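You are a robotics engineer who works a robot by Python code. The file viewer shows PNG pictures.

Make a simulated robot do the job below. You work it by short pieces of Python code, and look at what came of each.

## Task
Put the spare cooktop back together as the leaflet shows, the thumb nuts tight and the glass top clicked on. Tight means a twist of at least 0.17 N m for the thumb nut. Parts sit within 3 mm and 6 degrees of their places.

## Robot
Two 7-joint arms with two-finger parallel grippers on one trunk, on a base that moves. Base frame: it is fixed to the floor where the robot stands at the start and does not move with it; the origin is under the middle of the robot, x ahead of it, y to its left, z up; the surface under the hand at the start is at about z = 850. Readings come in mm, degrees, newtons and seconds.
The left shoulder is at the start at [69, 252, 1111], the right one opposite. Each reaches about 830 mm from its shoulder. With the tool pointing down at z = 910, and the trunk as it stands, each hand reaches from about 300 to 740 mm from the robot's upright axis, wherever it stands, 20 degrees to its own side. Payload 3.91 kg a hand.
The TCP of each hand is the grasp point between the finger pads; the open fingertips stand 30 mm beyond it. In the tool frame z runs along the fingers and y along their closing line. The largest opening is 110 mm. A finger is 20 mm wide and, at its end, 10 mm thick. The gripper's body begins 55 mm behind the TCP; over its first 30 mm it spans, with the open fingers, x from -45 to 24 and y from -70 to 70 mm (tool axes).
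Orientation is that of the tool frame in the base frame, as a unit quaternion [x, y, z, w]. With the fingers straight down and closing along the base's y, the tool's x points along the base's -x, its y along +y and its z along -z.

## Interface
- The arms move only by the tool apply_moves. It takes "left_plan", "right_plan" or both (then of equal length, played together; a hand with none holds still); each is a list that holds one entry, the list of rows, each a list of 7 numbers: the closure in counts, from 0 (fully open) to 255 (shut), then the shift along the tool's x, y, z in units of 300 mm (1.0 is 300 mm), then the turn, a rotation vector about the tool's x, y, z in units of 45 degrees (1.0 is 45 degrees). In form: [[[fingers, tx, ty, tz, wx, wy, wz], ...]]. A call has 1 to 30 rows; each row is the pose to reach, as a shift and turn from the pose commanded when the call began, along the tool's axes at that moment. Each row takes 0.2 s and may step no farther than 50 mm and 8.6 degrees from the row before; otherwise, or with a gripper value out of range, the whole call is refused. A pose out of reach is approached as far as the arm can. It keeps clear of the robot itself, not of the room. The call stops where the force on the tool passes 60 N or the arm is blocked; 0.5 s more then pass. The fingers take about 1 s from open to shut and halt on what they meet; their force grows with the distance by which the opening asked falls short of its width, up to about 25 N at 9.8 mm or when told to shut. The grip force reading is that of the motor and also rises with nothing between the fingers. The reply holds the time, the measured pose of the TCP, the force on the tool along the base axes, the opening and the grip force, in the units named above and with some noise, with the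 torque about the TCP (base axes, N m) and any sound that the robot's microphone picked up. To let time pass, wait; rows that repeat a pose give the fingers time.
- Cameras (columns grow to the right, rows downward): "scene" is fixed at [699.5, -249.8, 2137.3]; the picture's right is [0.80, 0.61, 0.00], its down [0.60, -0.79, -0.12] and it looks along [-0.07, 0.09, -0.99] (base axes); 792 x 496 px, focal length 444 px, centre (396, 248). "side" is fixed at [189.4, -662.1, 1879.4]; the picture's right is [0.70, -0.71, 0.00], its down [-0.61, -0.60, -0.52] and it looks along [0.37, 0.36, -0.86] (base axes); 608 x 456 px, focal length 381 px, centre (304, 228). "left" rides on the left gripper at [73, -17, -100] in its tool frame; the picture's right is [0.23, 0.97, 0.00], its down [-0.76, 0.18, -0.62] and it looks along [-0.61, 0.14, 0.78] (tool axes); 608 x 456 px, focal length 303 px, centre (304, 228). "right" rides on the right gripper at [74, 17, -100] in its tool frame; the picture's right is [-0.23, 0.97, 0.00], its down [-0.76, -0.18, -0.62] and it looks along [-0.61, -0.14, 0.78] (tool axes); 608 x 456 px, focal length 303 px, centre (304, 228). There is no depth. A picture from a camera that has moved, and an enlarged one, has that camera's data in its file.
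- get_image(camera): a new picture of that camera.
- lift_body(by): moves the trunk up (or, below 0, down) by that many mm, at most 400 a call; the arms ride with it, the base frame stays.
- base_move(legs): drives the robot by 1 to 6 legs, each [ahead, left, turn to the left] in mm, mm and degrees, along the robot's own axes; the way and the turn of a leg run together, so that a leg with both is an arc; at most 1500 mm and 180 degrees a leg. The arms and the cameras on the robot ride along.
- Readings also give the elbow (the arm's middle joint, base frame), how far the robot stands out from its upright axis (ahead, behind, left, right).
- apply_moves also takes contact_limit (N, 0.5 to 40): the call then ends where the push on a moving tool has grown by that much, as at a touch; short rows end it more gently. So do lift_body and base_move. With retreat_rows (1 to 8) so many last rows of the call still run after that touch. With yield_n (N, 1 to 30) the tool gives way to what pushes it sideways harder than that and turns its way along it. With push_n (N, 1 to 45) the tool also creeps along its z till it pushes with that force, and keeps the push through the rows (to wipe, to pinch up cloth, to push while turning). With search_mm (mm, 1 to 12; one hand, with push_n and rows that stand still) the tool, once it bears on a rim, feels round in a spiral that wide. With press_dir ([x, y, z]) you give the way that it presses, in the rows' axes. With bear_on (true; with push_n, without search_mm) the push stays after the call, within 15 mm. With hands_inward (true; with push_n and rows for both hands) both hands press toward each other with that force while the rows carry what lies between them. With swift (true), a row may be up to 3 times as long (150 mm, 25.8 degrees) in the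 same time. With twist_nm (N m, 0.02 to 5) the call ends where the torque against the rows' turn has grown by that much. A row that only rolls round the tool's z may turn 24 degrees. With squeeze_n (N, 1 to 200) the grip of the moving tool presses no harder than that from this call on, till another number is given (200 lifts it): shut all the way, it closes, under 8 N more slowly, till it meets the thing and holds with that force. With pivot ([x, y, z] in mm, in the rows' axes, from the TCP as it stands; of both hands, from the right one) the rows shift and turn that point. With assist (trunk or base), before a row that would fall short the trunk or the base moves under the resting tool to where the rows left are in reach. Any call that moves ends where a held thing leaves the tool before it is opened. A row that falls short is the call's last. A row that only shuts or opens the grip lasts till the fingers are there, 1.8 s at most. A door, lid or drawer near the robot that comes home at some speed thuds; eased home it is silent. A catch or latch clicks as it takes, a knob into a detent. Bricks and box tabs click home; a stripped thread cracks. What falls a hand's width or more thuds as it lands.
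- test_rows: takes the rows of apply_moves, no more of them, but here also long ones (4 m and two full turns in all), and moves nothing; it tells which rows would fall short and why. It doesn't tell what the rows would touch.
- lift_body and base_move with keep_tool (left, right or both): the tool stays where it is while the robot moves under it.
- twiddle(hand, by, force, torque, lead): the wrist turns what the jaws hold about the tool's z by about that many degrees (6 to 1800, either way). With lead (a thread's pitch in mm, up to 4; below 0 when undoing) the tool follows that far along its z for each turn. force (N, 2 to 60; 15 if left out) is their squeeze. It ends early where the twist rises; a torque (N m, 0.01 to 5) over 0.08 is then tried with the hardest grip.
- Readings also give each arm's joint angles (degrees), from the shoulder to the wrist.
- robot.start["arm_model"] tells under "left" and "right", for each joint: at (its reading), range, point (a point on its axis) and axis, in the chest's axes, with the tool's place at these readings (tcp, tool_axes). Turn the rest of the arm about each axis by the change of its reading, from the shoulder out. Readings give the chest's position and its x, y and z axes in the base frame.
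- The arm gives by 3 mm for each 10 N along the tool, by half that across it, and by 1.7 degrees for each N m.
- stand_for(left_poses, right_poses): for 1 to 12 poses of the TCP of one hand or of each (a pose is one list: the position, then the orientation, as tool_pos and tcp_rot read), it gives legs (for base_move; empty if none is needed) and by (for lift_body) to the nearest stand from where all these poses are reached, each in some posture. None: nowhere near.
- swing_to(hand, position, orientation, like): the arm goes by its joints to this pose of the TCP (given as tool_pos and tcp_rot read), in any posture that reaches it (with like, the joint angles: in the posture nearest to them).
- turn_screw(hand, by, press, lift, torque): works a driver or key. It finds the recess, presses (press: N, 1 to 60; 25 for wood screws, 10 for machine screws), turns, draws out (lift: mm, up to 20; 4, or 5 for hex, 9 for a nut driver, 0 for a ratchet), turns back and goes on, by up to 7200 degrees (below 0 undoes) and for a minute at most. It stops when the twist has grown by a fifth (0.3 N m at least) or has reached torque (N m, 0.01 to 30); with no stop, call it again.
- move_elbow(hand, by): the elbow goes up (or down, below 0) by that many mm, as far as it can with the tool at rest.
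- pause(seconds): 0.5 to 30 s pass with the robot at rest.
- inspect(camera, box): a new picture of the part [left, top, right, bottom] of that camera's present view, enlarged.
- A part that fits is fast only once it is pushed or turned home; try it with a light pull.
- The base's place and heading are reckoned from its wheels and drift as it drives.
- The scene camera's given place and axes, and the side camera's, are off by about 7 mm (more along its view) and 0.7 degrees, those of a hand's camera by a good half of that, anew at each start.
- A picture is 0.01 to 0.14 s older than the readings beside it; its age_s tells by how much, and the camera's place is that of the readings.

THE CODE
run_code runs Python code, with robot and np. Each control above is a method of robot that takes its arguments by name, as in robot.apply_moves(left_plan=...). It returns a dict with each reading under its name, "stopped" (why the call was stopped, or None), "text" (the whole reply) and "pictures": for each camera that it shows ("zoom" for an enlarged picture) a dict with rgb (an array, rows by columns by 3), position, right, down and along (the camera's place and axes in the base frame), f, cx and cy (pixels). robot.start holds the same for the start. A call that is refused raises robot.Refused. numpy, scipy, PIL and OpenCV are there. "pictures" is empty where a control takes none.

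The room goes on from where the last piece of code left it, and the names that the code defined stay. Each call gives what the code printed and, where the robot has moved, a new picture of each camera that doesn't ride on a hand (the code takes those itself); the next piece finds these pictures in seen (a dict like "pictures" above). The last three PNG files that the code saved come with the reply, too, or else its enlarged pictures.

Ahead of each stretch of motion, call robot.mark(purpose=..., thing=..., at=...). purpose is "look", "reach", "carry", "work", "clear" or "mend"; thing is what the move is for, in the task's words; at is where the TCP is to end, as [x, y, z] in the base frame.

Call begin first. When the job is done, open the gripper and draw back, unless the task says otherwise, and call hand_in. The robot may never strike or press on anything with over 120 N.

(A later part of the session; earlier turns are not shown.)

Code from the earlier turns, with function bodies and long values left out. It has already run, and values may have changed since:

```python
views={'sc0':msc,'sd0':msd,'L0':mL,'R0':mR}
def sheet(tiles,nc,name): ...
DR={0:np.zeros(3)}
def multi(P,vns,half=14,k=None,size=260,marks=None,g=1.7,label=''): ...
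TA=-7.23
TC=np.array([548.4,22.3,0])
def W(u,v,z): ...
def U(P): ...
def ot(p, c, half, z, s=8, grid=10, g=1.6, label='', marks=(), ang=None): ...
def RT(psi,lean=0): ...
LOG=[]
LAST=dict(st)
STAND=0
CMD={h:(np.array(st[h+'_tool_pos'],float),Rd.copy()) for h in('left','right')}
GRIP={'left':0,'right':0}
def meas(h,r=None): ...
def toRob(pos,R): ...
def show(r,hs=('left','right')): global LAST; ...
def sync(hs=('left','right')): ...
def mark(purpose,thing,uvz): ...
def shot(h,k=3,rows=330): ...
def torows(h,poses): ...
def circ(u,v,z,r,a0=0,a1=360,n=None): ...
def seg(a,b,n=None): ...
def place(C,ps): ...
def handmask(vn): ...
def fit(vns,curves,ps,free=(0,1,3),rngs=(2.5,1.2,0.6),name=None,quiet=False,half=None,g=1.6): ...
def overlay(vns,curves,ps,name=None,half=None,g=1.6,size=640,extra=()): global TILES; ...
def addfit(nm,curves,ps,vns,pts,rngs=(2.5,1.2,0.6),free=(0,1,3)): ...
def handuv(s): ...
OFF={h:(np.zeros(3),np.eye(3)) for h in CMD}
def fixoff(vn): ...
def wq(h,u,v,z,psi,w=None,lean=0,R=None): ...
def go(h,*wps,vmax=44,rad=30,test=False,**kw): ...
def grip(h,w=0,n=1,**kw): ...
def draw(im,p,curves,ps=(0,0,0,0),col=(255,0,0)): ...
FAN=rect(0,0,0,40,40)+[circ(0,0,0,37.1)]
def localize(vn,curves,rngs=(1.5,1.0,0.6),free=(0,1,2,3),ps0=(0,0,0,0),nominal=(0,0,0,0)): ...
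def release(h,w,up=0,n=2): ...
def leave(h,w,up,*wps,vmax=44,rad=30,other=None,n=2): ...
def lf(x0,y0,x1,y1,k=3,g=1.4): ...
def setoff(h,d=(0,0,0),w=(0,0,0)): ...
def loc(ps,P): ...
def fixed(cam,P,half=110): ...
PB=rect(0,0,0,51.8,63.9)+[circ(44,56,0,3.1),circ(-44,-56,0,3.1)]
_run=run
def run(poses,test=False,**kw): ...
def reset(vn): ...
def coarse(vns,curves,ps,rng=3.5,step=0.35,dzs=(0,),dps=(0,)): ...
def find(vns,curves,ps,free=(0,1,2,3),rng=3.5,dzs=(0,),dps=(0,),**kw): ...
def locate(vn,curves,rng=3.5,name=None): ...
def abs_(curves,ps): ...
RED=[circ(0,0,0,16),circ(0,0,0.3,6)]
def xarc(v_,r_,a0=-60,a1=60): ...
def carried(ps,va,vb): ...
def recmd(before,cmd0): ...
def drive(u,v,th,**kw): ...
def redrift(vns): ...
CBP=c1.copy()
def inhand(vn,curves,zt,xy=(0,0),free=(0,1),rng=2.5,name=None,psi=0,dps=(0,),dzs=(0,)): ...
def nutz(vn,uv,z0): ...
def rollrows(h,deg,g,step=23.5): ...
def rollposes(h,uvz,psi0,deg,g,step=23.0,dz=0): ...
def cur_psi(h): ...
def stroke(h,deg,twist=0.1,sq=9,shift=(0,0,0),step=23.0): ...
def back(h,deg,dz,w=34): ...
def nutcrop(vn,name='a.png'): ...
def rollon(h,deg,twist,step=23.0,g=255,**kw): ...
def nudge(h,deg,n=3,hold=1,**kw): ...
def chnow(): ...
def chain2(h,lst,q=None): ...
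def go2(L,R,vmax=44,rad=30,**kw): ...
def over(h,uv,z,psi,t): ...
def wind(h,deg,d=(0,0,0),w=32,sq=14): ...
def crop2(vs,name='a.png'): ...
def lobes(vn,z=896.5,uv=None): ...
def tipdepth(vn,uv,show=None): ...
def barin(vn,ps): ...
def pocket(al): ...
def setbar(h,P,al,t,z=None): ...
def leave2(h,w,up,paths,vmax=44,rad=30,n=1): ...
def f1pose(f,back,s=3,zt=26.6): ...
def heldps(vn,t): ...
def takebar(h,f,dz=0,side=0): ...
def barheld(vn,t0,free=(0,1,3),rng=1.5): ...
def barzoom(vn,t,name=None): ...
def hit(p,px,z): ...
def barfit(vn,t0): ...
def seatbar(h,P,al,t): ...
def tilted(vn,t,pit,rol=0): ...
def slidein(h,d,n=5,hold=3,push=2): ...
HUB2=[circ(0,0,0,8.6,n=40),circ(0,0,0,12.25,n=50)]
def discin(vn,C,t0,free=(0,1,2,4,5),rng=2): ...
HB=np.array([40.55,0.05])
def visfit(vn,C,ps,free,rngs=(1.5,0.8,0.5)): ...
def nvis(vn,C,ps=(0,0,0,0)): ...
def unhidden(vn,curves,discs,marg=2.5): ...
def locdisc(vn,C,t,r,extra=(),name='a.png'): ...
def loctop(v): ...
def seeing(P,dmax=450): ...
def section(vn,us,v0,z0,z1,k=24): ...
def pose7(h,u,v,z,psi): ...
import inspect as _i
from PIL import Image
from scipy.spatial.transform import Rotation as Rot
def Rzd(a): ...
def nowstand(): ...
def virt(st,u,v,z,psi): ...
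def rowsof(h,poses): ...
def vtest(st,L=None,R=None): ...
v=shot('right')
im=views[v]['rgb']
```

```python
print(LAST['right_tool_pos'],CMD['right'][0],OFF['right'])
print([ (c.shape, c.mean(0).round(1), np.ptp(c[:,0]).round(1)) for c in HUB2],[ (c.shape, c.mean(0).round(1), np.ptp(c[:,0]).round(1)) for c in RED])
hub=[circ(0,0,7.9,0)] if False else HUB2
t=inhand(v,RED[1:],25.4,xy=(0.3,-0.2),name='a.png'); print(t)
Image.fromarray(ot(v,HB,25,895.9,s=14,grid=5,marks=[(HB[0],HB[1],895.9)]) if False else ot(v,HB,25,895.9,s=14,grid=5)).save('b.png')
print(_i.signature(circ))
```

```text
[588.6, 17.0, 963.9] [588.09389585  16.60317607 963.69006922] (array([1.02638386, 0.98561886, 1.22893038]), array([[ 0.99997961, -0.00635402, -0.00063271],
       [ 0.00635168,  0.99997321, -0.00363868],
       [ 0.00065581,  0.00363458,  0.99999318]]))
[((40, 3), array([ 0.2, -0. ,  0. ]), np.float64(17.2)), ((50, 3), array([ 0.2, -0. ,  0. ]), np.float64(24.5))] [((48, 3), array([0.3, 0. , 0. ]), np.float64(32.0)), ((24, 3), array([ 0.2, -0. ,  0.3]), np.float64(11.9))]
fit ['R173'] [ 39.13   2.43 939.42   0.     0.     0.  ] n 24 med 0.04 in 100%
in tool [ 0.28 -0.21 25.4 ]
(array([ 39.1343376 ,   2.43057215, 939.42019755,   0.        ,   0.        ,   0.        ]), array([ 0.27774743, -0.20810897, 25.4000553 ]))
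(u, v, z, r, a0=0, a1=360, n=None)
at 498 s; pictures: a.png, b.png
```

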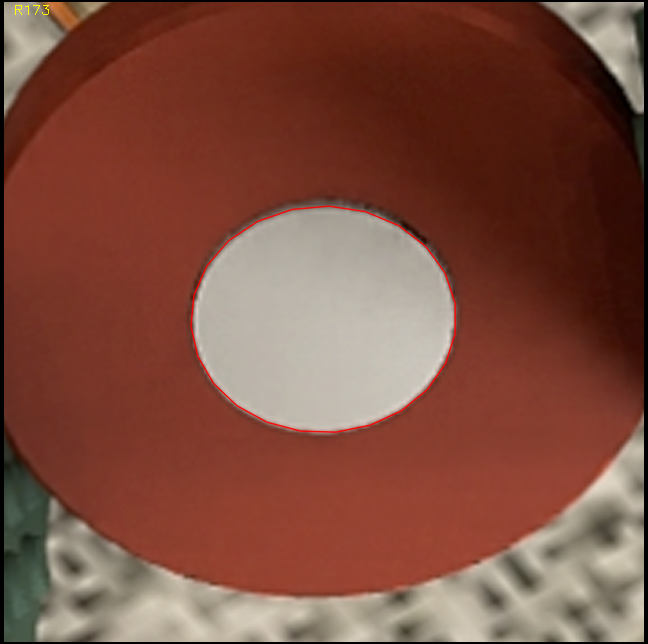

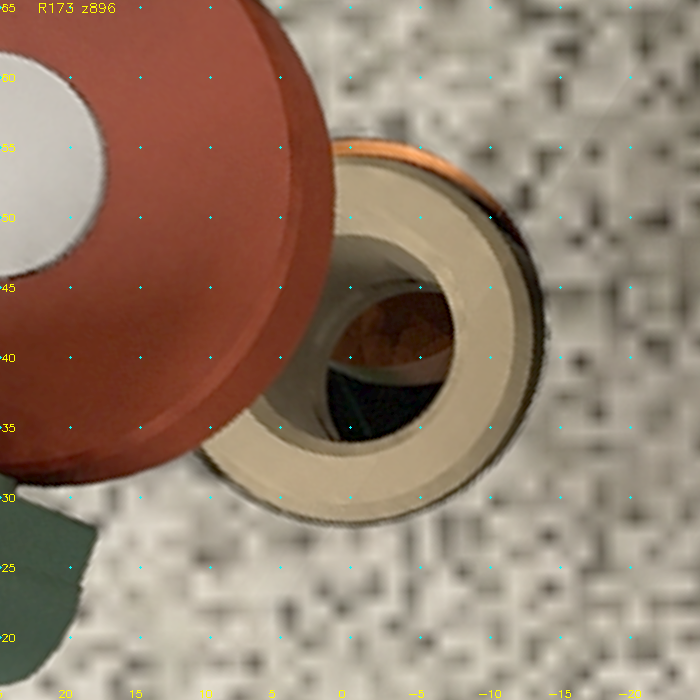

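```python
ps=fit([v],HUB2,(40.6,0.3,895.9,0,0,0),free=(0,1),name='a.png'); print(ps)
redrift([v]); print(OFF['right'])
tc=np.array([0.3,-0.21,25.4])
p=over('right',(40.8,0.3),946,70,tc)
mark('carry','red sensor cap',(p[0],p[1],926))
r=go('right',(p[0],p[1],946,70),vmax=20)
v=shot('right'); loctop(v)
im=views[v]['rgb']; Image.fromarray(im).resize((1100,int(1100*im.shape[0]/im.shape[1]))).save('b.png')
Image.fromarray(ot(v,HB,25,895.9,s=14,grid=5,marks=[circ(40.55,0.05,895.9,12.3),circ(40.55,0.05,895.9,8.6)])).save('c.png')
```

```text
fit ['R173'] [ 40.23  -0.96 895.9    0.     0.     0.  ] n 68 med 0.18 in 75%
[ 40.2304269  -0.9557491 895.9         0.          0.          0.       ]
drift [0.15 2.66 1.09]
hand right (array([ 39.05,   2.67, 964.82]), np.float64(70.15), array([-0.04,  0.21])) off [ 0.01 -0.02  1.23] [ 0.21 -0.01  0.12]
(array([ 0.00784547, -0.02273328,  1.22893038]), array([[ 0.99999772, -0.00204133, -0.00063271],
       [ 0.00203901,  0.9999913 , -0.00363868],
       [ 0.00064013,  0.00363738,  0.99999318]]))
t 498.8 stopped: None ["right joints allow a turn about the tool's z of: [160.0, -180.0]"]
 r uvz [ 40.2   1.7 943.7] psi 70.2 tilt [-0.1  0.3] m-c [-0.3  1.1 -1.1] [ 0.5 -0.   0.3] w 30.8 gf 25.0 F [-0.5, 0.5, -0.4] T [0.0, 0.0, 0.01] q [115, -10, -80, 73, 83, -99, 13]
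fit ['R174'] [ 0.37  0.34 -1.15  0.22  0.    0.  ] n 628 med 0.10 in 97%
hand right (array([ 39.54,   0.96, 945.03]), np.float64(69.98), array([-0.08,  0.19])) off [-1.16  0.29  0.26] [0.4  0.07 0.1 ]
at 499 s; pictures: scene, side, a.png, b.png, c.png
```

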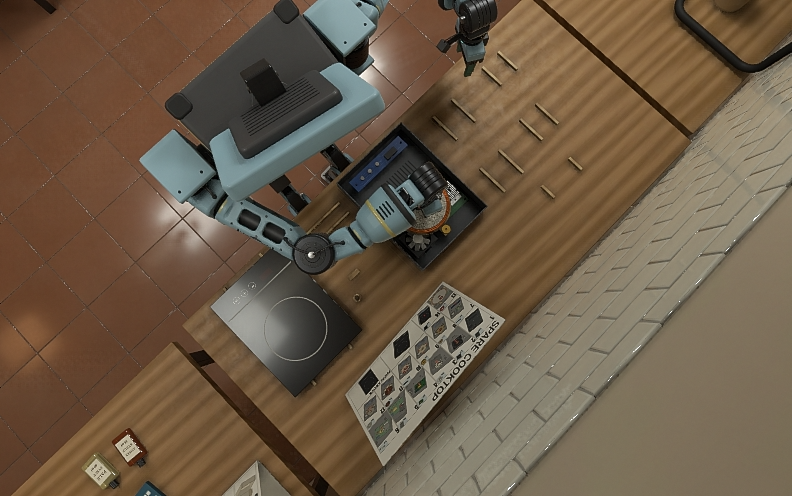

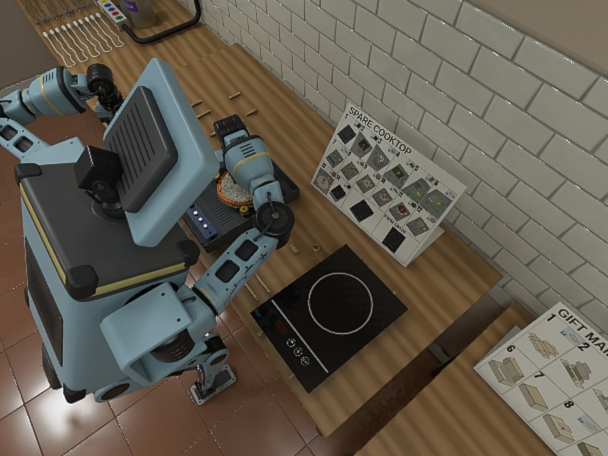

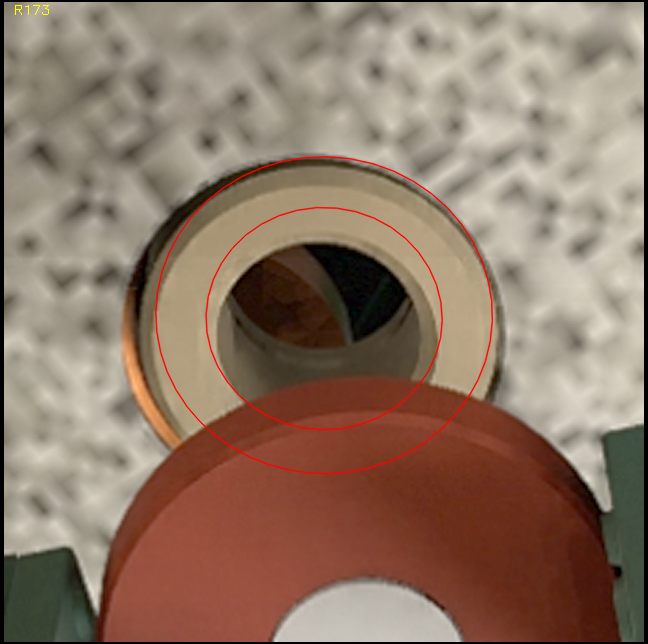

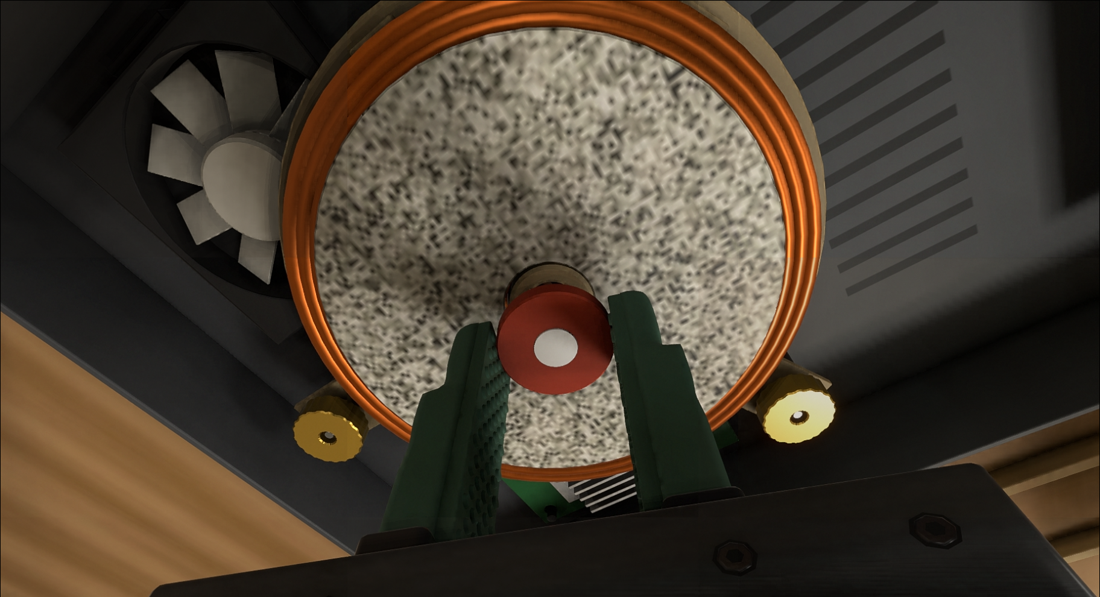

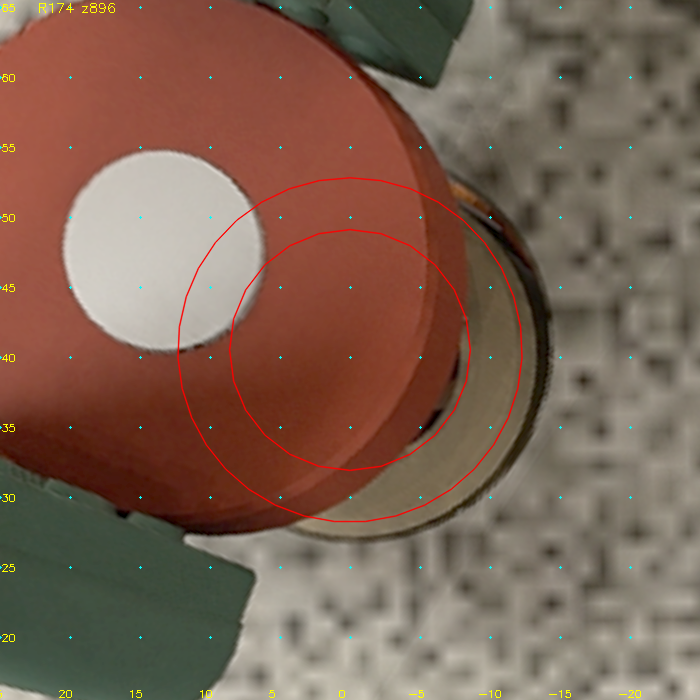

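```python
p=over('right',HB,942,70,tc)
r=go('right',(p[0],p[1],942,70),(p[0],p[1],925.5,70),vmax=3,rad=1,contact_limit=6)
v=shot('right'); loctop(v)
t=inhand(v,RED[1:],25.4,xy=(0.3,-0.2),name='a.png')
im=views[v]['rgb']; Image.fromarray(im).resize((1100,int(1100*im.shape[0]/im.shape[1]))).save('b.png')
print(r['text'][-600:])
```

```text
t 500.9 stopped: stopped in row 8 (right hand): the force on the tool changed by as much as was asked; the commanded pose now lies on the row's line, as far along as the tool got ["right joints allow a turn about the tool's z of: [160.0, -180.0]", "stopped in row 8 (right hand): the force on the tool changed by as much as was asked; the commanded pose now lies on the row's line, as far along as the tool got"]
 r uvz [ 40.9   1.3 930.9] psi 70.1 tilt [ 0.4 -0.1] m-c [-0.6  1.3  5.7] [ 0.2 -0.4  0.2] w 30.8 gf 24.8 F [0.4, 0.6, 0.4] T [0.0, -0.03, 0.01] q [114, -10, -81, 73, 82, -98, 13]
fit ['R175'] [ 0.16  0.43 -0.38  0.2   0.    0.  ] n 604 med 0.09 in 99%
hand right (array([ 40.13,   1.02, 931.43]), np.float64(69.94), array([ 0.32, -0.14])) off [-1.48  0.9   0.52] [ 0.26 -0.24  0.04]
fit ['R175'] [ 40.38   0.62 906.03   0.     0.     0.  ] n 24 med 0.04 in 100%
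in tool [ 0.28 -0.21 25.4 ]
orce: 24.8
right_joint angles: [114.1, -10.2, -80.9, 73.2, 81.9, -98.1, 12.7]
right_elbow: [477.3, -269.7, 1085.2]
right joints allow a turn about the tool's z of: [160.0, -180.0]
trunk travel left (down, up): [-371.0, 143.0]
robot x, y, heading: [115.7, -51.0, -8.1]
stands out: [522.0, 301.0, 632.0, 316.0]
chest position: [166.8, -61.3, 1116.2]
chest axes: [[0.8638, -0.1226, -0.4887], [0.1405, 0.9901, 0.0], [0.4838, -0.0686, 0.8725]]
stopped in row 8 (right hand): the force on the tool changed by as much as was asked; the commanded pose now lies on the row's line, as far along as the tool got
at 501 s; pictures: scene, side, a.png, b.png
```

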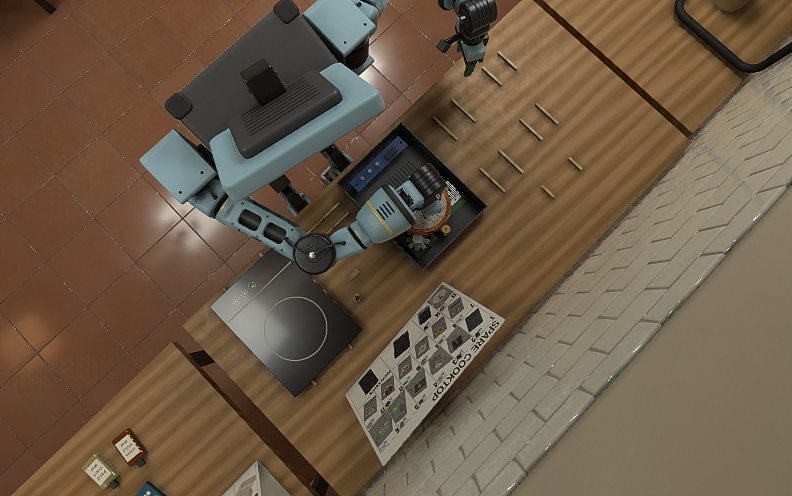

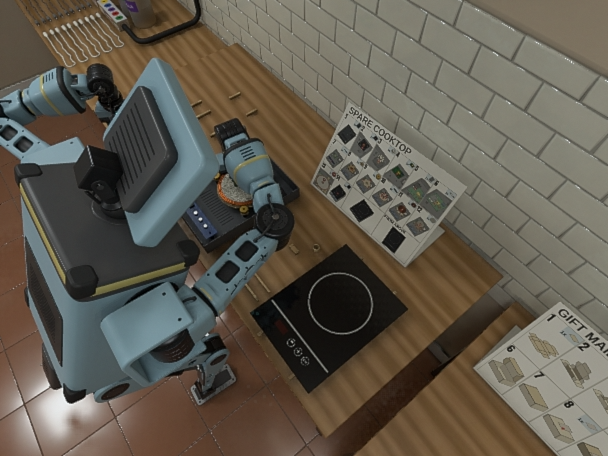

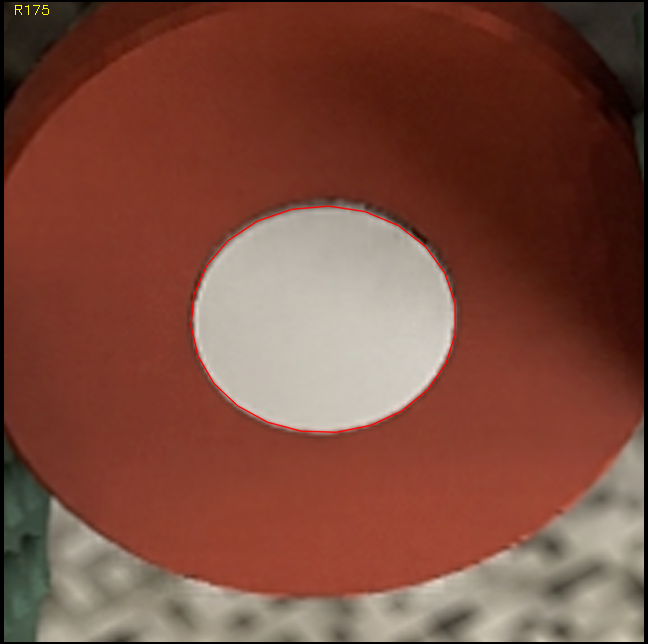

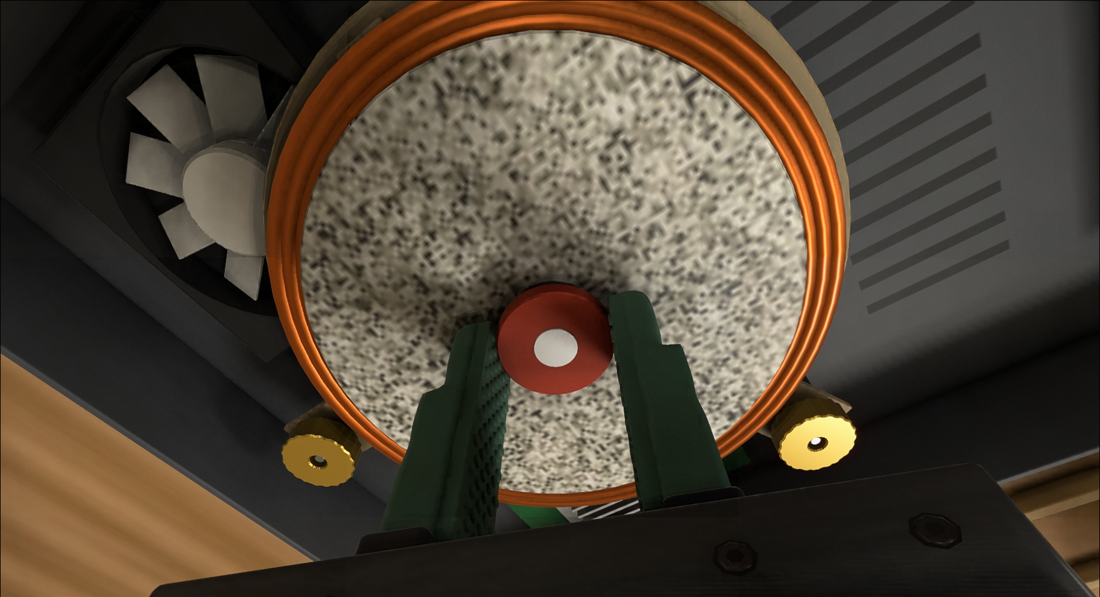

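```python
mark('work','red sensor cap',(40.4,0.4,926))
r=slidein('right',(0.1,-0.5),n=1,hold=6,push=14)
print(r['text'][-500:] if r else LAST['text'][-500:])
v=shot('right'); loctop(v)
t=inhand(v,RED[1:],25.4,xy=(0.3,-0.2),name='a.png')
im=views[v]['rgb']; Image.fromarray(im).resize((1100,int(1100*im.shape[0]/im.shape[1]))).save('a.png')
```

```text
t 502.5 stopped: None ["right joints allow a turn about the tool's z of: [160.0, -180.0]"]
 r uvz [ 42.    1.1 925.2] psi 70.2 tilt [0.3 0.2] m-c [ 0.5  1.4 -5.7] [ 0.6 -0.3  0.3] w 30.8 gf 24.7 F [1.9, 2.2, 12.7] T [0.08, 0.15, -0.03] q [113, -10, -81, 73, 81, -98, 12]
torque: [0.08, 0.15, -0.03]
right_width: 30.8
right_grip_force: 24.7
right_joint angles: [113.4, -10.0, -81.1, 73.3, 81.4, -97.5, 12.5]
right_elbow: [477.6, -270.2, 1080.6]
right joints allow a turn about the tool's z of: [160.0, -180.0]
trunk travel left (down, up): [-371.0, 143.0]
robot x, y, heading: [115.7, -50.9, -8.1]
stands out: [522.0, 301.0, 632.0, 316.0]
chest position: [166.3, -61.2, 1116.2]
chest axes: [[0.8641, -0.1227, -0.4882], [0.1405, 0.9901, -0.0001], [0.4834, -0.0685, 0.8727]]
fit ['R176'] [1.29 0.33 0.39 0.27 0.   0.  ] n 588 med 0.09 in 97%
hand right (array([ 40.23,   0.71, 925.67]), np.float64(69.92), array([0.27, 0.2 ])) off [-1.78 -0.39  0.47] [ 0.6  -0.2   0.02]
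fit ['R176'] [ 40.44   0.46 900.27   0.     0.     0.  ] n 24 med 0.04 in 100%
in tool [ 0.29 -0.21 25.4 ]
at 503 s; pictures: scene, side, a.png
```

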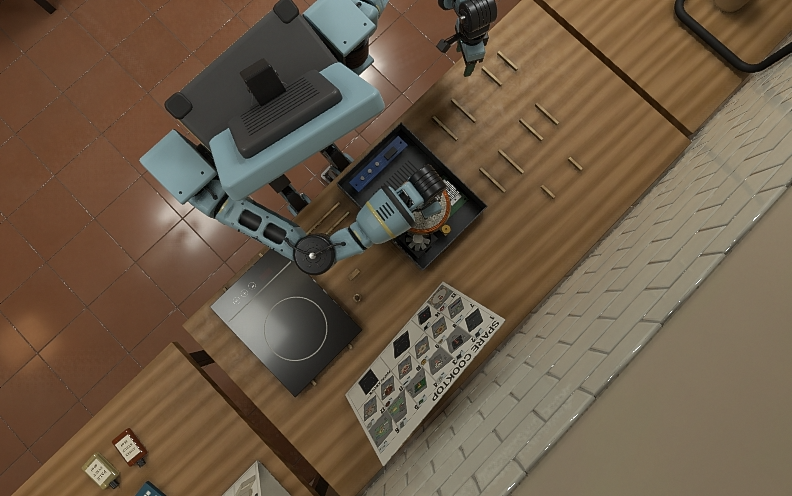

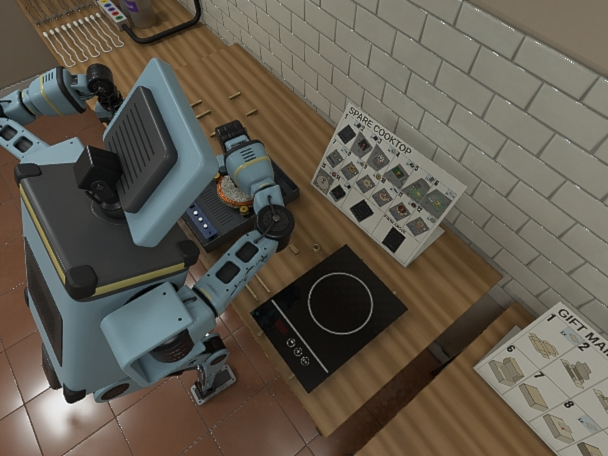

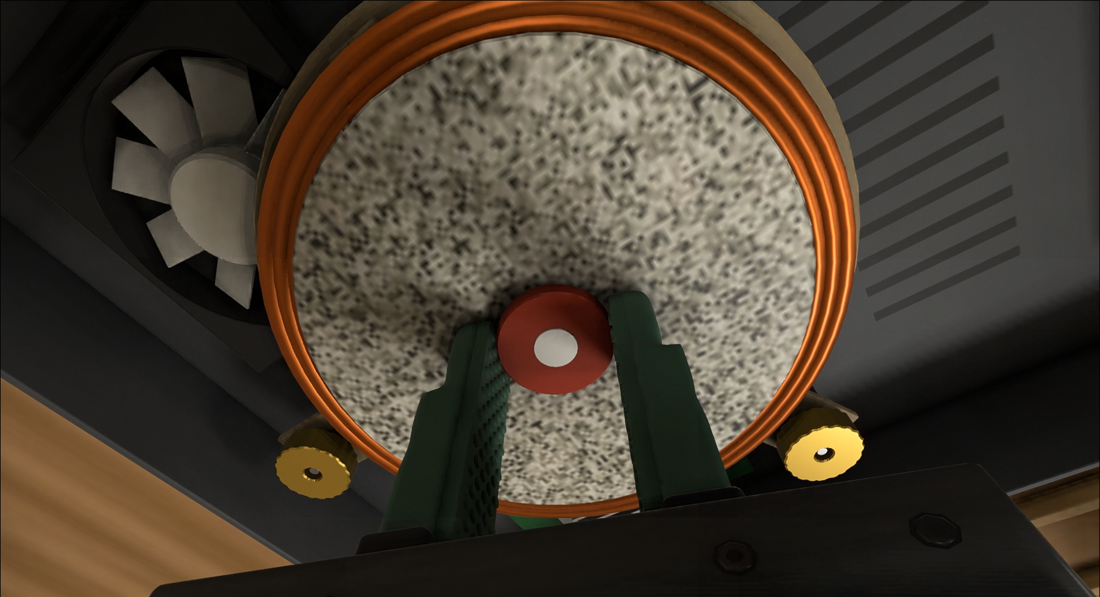

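```python
print(r['text'])
print(list(r.keys()))
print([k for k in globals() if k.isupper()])
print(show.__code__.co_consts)
```

```text
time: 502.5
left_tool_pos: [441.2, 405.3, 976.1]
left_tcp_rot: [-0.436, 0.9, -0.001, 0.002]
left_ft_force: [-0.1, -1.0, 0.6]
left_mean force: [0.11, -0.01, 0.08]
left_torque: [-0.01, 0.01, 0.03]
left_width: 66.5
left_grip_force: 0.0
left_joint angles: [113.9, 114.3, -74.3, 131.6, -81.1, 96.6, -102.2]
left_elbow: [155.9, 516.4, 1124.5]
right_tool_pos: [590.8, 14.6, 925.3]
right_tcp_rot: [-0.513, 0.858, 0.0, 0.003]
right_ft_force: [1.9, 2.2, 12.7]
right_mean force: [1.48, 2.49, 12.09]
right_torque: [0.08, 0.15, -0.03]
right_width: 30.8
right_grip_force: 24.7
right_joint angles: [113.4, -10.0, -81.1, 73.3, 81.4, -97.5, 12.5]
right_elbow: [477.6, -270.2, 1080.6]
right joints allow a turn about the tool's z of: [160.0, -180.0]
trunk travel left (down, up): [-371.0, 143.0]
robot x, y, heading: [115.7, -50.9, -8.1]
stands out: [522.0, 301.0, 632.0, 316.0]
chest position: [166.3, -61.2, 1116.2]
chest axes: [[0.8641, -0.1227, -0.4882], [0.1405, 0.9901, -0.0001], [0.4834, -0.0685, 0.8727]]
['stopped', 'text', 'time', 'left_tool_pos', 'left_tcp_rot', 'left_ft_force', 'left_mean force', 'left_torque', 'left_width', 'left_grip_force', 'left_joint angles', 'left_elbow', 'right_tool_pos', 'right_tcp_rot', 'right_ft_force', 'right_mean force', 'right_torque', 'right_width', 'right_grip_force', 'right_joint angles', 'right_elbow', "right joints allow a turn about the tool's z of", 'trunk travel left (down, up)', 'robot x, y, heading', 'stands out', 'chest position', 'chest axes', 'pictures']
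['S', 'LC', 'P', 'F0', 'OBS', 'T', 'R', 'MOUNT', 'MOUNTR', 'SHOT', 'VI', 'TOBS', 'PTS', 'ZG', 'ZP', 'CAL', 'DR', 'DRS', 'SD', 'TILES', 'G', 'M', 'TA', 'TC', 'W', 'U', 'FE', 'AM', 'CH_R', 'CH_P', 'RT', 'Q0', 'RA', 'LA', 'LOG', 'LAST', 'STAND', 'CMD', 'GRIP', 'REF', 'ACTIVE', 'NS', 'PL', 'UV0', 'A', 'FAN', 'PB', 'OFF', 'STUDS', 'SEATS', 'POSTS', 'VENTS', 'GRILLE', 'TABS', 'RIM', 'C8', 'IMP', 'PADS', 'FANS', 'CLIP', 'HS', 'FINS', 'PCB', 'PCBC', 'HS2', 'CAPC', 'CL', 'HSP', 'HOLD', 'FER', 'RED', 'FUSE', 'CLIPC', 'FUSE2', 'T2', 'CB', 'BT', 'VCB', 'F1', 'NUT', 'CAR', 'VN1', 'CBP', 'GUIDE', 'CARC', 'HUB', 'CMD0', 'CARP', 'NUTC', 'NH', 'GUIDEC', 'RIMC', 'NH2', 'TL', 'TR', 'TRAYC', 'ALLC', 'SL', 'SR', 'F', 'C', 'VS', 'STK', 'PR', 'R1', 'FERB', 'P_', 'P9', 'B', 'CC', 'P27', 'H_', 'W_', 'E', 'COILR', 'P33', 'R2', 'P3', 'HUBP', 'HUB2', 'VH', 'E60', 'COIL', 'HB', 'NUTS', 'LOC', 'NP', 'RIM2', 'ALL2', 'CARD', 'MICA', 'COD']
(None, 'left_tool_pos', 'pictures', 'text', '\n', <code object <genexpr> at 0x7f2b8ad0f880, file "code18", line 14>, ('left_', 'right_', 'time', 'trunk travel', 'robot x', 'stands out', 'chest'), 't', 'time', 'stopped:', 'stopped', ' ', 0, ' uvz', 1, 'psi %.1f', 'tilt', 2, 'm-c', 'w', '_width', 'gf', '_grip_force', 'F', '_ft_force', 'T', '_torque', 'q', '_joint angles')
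at 503 s; pictures: none, as the robot has not moved
```

```python
print(len(LOG),type(LOG[0]))
import re
for x in LOG:
    t=x['text'] if isinstance(x,dict) and 'text' in x else str(x)
    m=[l for l in t.split('\n') if re.search('sound|click|heard|thud|snap',l)]
    if m: print(t[:30].replace('\n',' '),[l[-200:] for l in m])
v2=fixed('side',W(300,-150,950),90)
z=robot.inspect(camera='scene',box=[400,275,480,335])['pictures']['zoom']
Image.fromarray(z['rgb']).rotate(180).save('a.png')
```

```text
189 <class 'dict'>
time: 30.2 left_tool_pos: [517 ['heard: snap']
time: 55.9 left_tool_pos: [711 ['heard: snap']
time: 69.0 left_tool_pos: [711 ['heard: snap']
at 503 s; pictures: a.png
```

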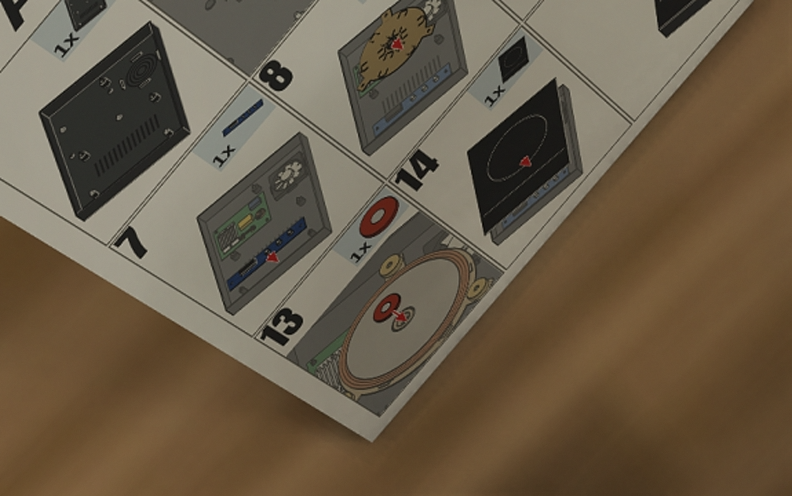

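```python
print(U(CMD['right'][0]))
mark('work','red sensor cap',(40.5,0.1,931))
P=lambda z,w:wq('right',40.5,0.3,z,70,w)
rows=[P(929,38),P(933,38),P(940,38),P(941,15),P(940,0)]
r=run({'right':rows})
v=shot('right'); loctop(v)
ps=fit([v],RED[1:],(40.4,0.4,900.3,0,0,0),free=(0,1,2),name='a.png')
im=views[v]['rgb']; Image.fromarray(im).resize((1100,int(1100*im.shape[0]/im.shape[1]))).save('a.png')
```

```text
[ 42.5872592   -2.28840855 925.20237125]
t 504.0 stopped: None ["right joints allow a turn about the tool's z of: [160.0, -180.0]"]
 r uvz [ 40.9   0.  934. ] psi 70.3 tilt [0. 0.] m-c [-1.5 -0.5 -5.5] [ 0.6 -0.3  0.3] w 30.4 gf 25.1 F [-0.1, 0.1, -0.4] T [0.0, 0.04, -0.01] q [114, -10, -80, 73, 82, -99, 12]
fit ['R178'] [0.26 0.4  0.24 0.32 0.   0.  ] n 614 med 0.09 in 98%
hand right (array([ 40.25,  -0.52, 933.46]), np.float64(69.95), array([-0.05, -0.1 ])) off [-2.03 -1.21 -6.07] [ 0.5  -0.15 -0.03]
fit ['R178'] [ 41.5    1.53 901.79   0.     0.     0.  ] n 24 med 0.04 in 100%
at 504 s; pictures: scene, side, a.png
```

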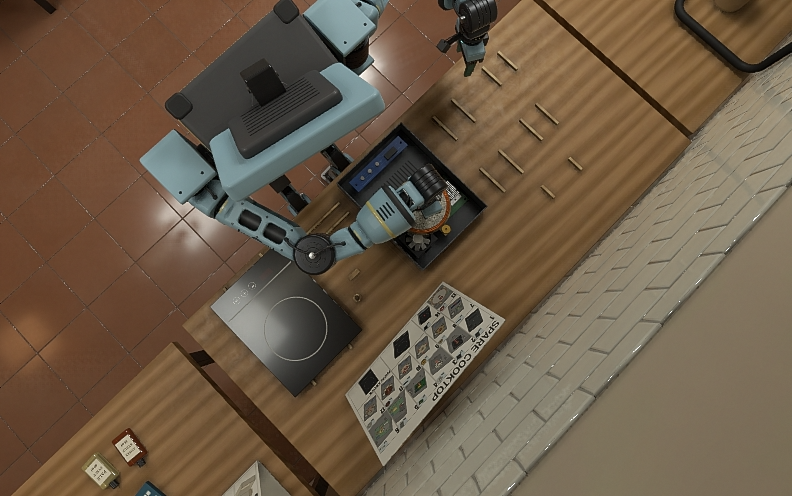

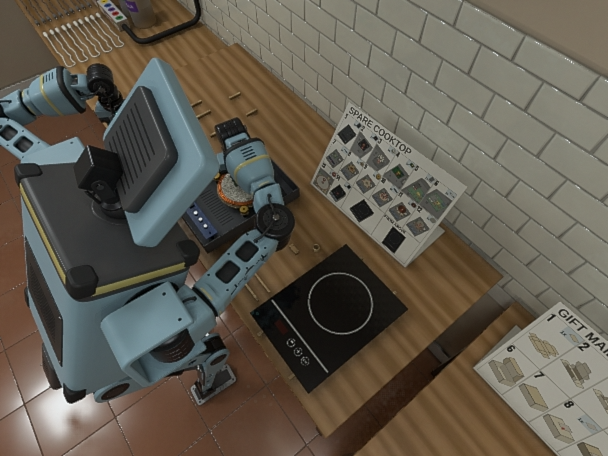

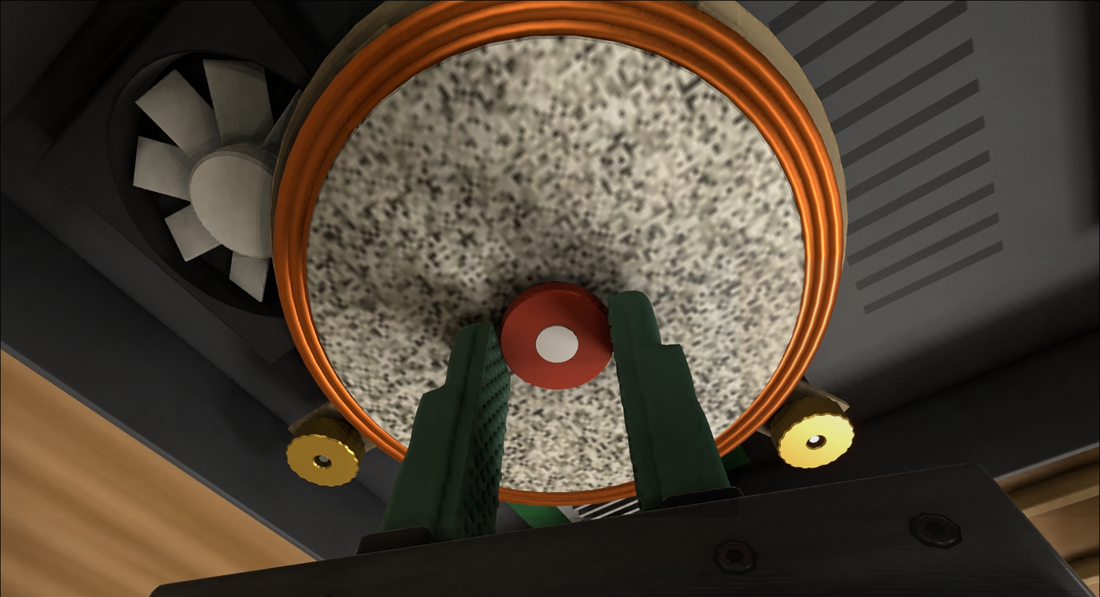

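```python
sync(('right',))
mark('mend','red sensor cap',(40.5,0,934))
r=grip('right',40)
v=shot('right'); loctop(v)
ps=fit([v],RED[1:],(40.4,0.4,901,0,0,0),free=(0,1,2),name='a.png')
ps=fit([v],RED[1:],(40.5,0.3,901,0,0,0),free=(2,),name='b.png')
im=views[v]['rgb']; Image.fromarray(im).resize((1100,int(1100*im.shape[0]/im.shape[1]))).save('a.png')
TILES=[]
multi(W(40.5,0.2,900),['R176','R178',v],half=26,size=420,marks=[circ(40.5,0.2,900.3,15.9),circ(40.5,0.2,900.3,5.95)])
sheet(TILES,3,'b.png')
```

```text
t 504.6 stopped: None ["right joints allow a turn about the tool's z of: [160.0, -180.0]"]
 r uvz [ 40.8   0.1 934. ] psi 70.3 tilt [0. 0.] m-c [0.  0.1 0. ] [0. 0. 0.] w 40.3 gf 0.1 F [0.8, -0.7, 0.0] T [0.01, -0.02, 0.01] q [114, -10, -80, 73, 82, -99, 12]
fit ['R179'] [0.28 0.45 0.28 0.31 0.   0.  ] n 610 med 0.09 in 98%
hand right (array([ 40.21,  -0.46, 933.42]), np.float64(69.96), array([-0.05, -0.1 ])) off [-0.65 -0.49 -0.58] [-0.1   0.05 -0.31]
fit ['R179'] [ 41.51   1.78 897.64   0.     0.     0.  ] n 24 med 0.02 in 100%
fit ['R179'] [ 40.5    0.3  900.57   0.     0.     0.  ] n 24 med 0.10 in 100%
Traceback (most recent call last):
  File "code202", line 10, in <module>
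    sheet(TILES,3,'b.png')
    ~~~~~^^^^^^^^^^^^^^^^^
  File "code8", line 50, in sheet
    Image.fromarray(np.vstack([np.hstack([np.pad(t,((2,2),(4,4),(0,0))) for t in tiles[i:i+nc]]) for i in range(0,len(tiles),nc)])).save(name)
                                          ~~~~~~^^^^^^^^^^^^^^^^^^^^^^^
ValueError: operands could not be broadcast together with remapped shapes [original->remapped]: (3,2)  and requested shape (1,2)
at 505 s; pictures: scene, side, b.png, a.png
```

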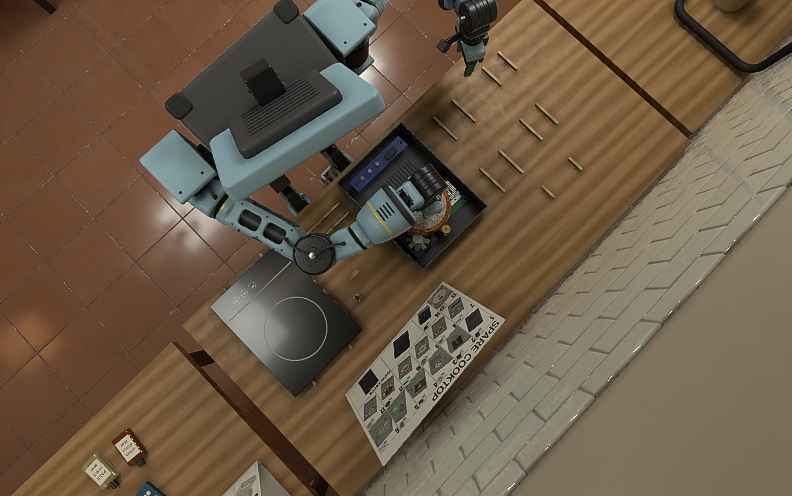

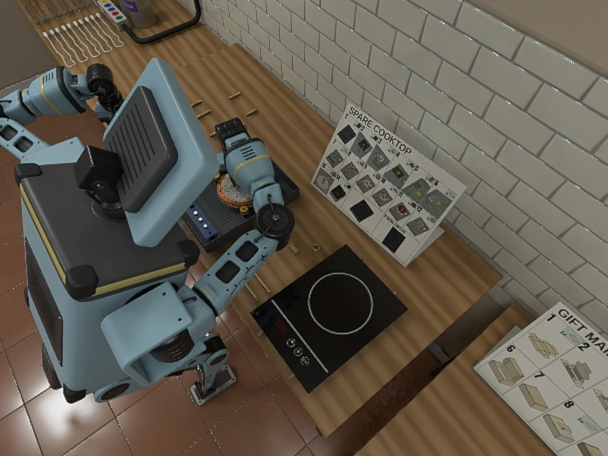

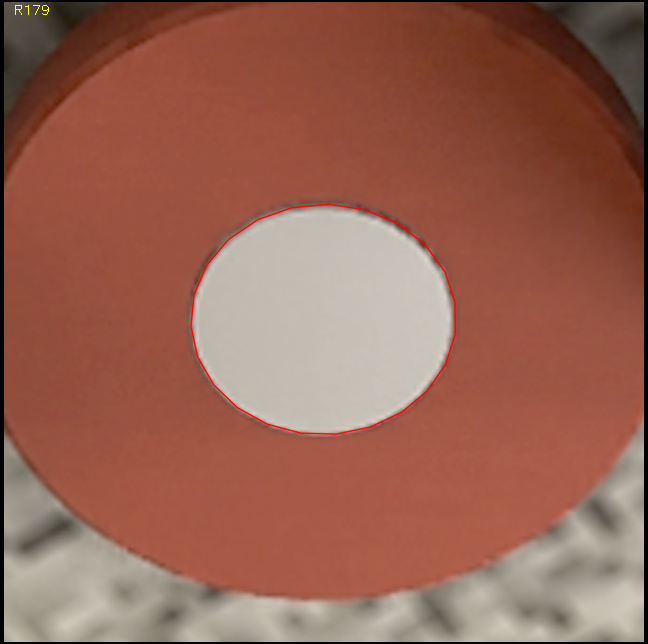

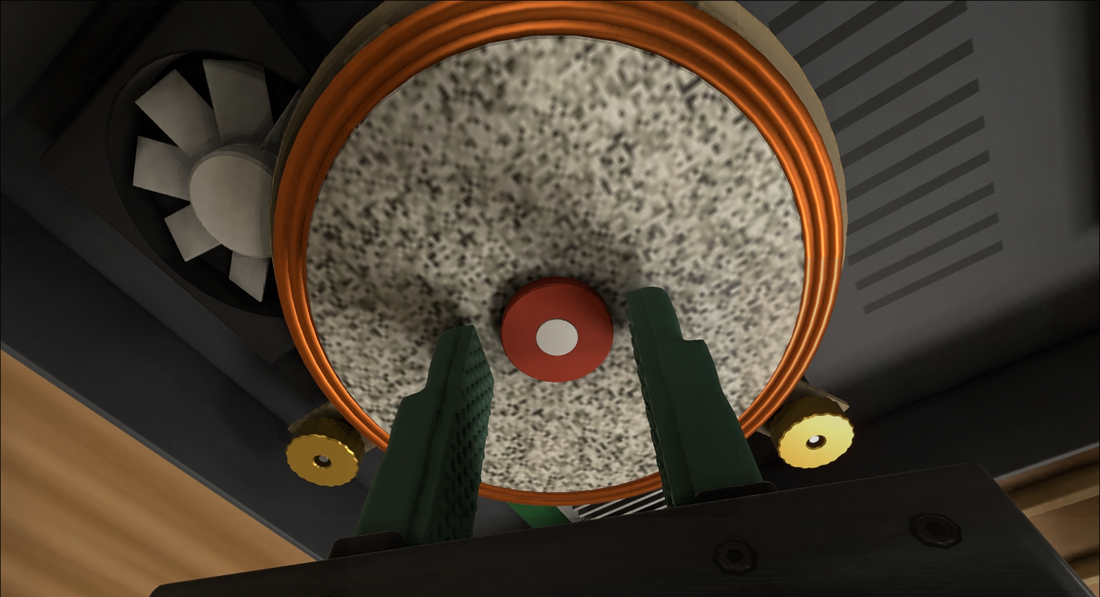

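```python
mark('work','red sensor cap',(40.5,0.1,931))
P=lambda z,w:wq('right',40.5,0.2,z,70,w)
r=run({'right':[P(936.5,40),P(937,10),P(936,0)]})
z0=U(meas('right')[0])[2]
r=run({'right':[P(936,0)]*7},push_n=22)
print([l for l in r['text'].split('\n') if 'heard' in l], r['right_mean force'])
v=shot('right'); loctop(v)
im=views[v]['rgb']; Image.fromarray(im).resize((1100,int(1100*im.shape[0]/im.shape[1]))).save('a.png')
```

```text
t 505.9 stopped: None ["right joints allow a turn about the tool's z of: [160.0, -180.0]"]
 r uvz [ 43.1   0.6 936.7] psi 70.3 tilt [0. 0.] m-c [ 1.9 -0.4  0.1] [-0.1  0.1 -0. ] w 0.1 gf 18.1 F [-0.2, 0.0, 0.5] T [-0.02, -0.01, -0.04] q [114, -10, -80, 73, 82, -99, 12]
t 507.4 stopped: None ["right joints allow a turn about the tool's z of: [160.0, -180.0]", 'heard: snap']
 r uvz [ 41.9   0.2 932.6] psi 70.2 tilt [0.4 0.2] m-c [ 0.7 -0.6 -4. ] [ 0.  -0.4 -0.1] w 0.1 gf 17.8 F [1.4, -0.2, 21.7] T [0.01, -0.05, 0.02] q [114, -10, -80, 73, 81, -98, 12]
['heard: snap'] [1.58, -0.2, 16.79]
fit ['R180'] [0.51 0.16 0.85 0.18 0.   0.  ] n 601 med 0.08 in 98%
hand right (array([ 40.76,   0.28, 932.13]), np.float64(69.98), array([0.43, 0.21])) off [-1.19  0.09 -0.47] [ 0.11 -0.38 -0.32]
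at 507 s; pictures: scene, side, a.png
```

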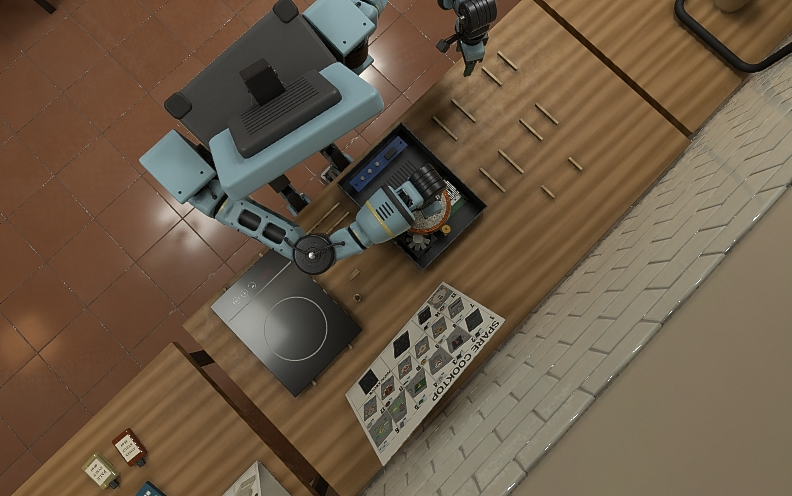

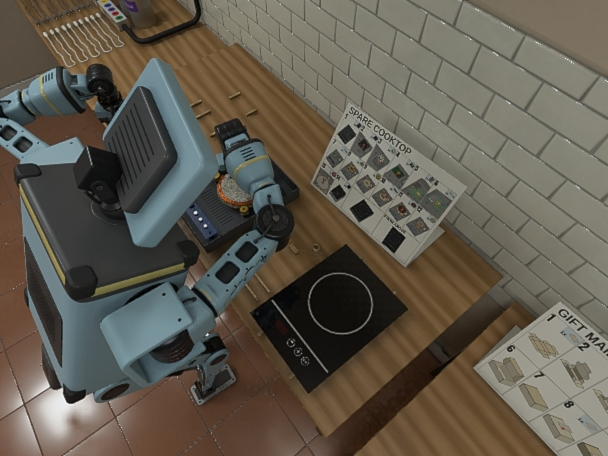

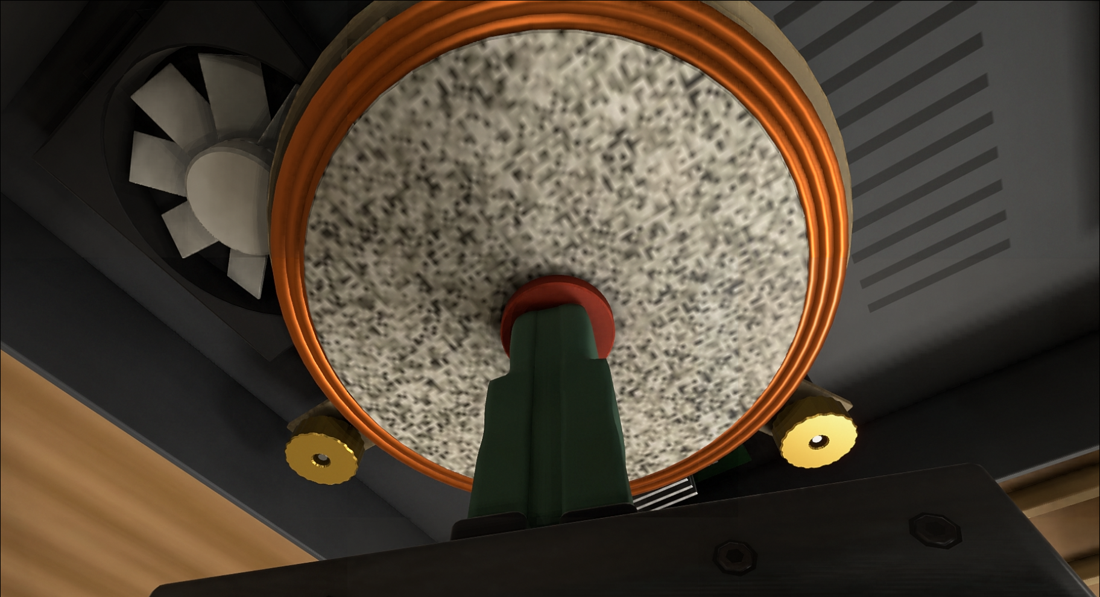

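```python
for i,x in enumerate(LOG):
    if 'time' not in x: continue
    for h in('left','right'):
        F=x[h+'_ft_force']; 
        he=[l for l in x['text'].split('\n') if 'heard' in l]
        if (abs(F[2])>3.5 and x['time']<200) or (he and abs(F[2])>0) or (x['stopped'] and h in str(x['stopped']) and x['time']<200):
            print(i,x['time'],h,U(np.array(x[h+'_tool_pos'])).round(0),'w',x[h+'_width'],'F',F,he,str(x['stopped'])[:70])
print(CBP if 'CBP' in globals() else '', PB if np.size(PB)<10 else '', FAN if np.size(FAN)<10 else '')
```

```text
6 16.9 right [103. -73. 900.] w 79.2 F [1.1, -0.8, 8.8] [] None
11 30.2 left [-92. 467. 984.] w 34.1 F [0.2, -0.2, -0.3] ['heard: snap'] stopped in row 8 (right hand): the force on the tool changed by as muc
11 30.2 right [103. -72. 900.] w 28.7 F [0.2, -0.4, 1.0] ['heard: snap'] stopped in row 8 (right hand): the force on the tool changed by as muc
15 40.9 left [ 69.  46. 897.] w 19.1 F [-2.4, 0.1, 6.5] [] None
16 41.8 left [ 69.  46. 897.] w 19.1 F [-1.6, 2.4, 17.8] [] None
22 55.9 left [ 97. 522. 946.] w 51.5 F [-0.3, 0.1, -0.4] ['heard: snap'] None
22 55.9 right [ 68.  87. 902.] w 46.9 F [-1.7, 0.9, 4.3] ['heard: snap'] None
29 69.0 left [ 97. 522. 947.] w 51.5 F [0.5, 0.3, -0.3] ['heard: snap'] None
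29 69.0 right [ 35.  49. 899.] w 5.3 F [1.2, -2.3, 6.8] ['heard: snap'] None
37 85.7 left [-133.  -21.  911.] w 38.8 F [1.4, 3.7, 1.4] [] stopped in row 9 (left hand): the force on the tool changed by as much
42 96.7 left [ 43.  -1. 917.] w 25.5 F [0.0, 0.5, 0.4] [] stopped in row 8 (left hand): the force on the tool changed by as much
46 106.5 right [142.   0. 920.] w 23.8 F [-0.2, -0.8, 0.8] [] stopped in row 9 (right hand): the force on the tool changed by as muc
192 507.4 left [-156.  366.  976.] w 66.5 F [-0.3, 0.3, 0.8] ['heard: snap'] None
192 507.4 right [ 43.  -3. 933.] w 0.1 F [1.4, -0.2, 21.7] ['heard: snap'] None
Traceback (most recent call last):
  File "code204", line 8, in <module>
    print(CBP if 'CBP' in globals() else '', PB if np.size(PB)<10 else '', FAN if np.size(FAN)<10 else '')
                                                   ~~~~~~~^^^^
ValueError: setting an array element with a sequence. The requested array has an inhomogeneous shape after 1 dimensions. The detected shape was (6,) + inhomogeneous part.
at 507 s; pictures: none, as the robot has not moved
```

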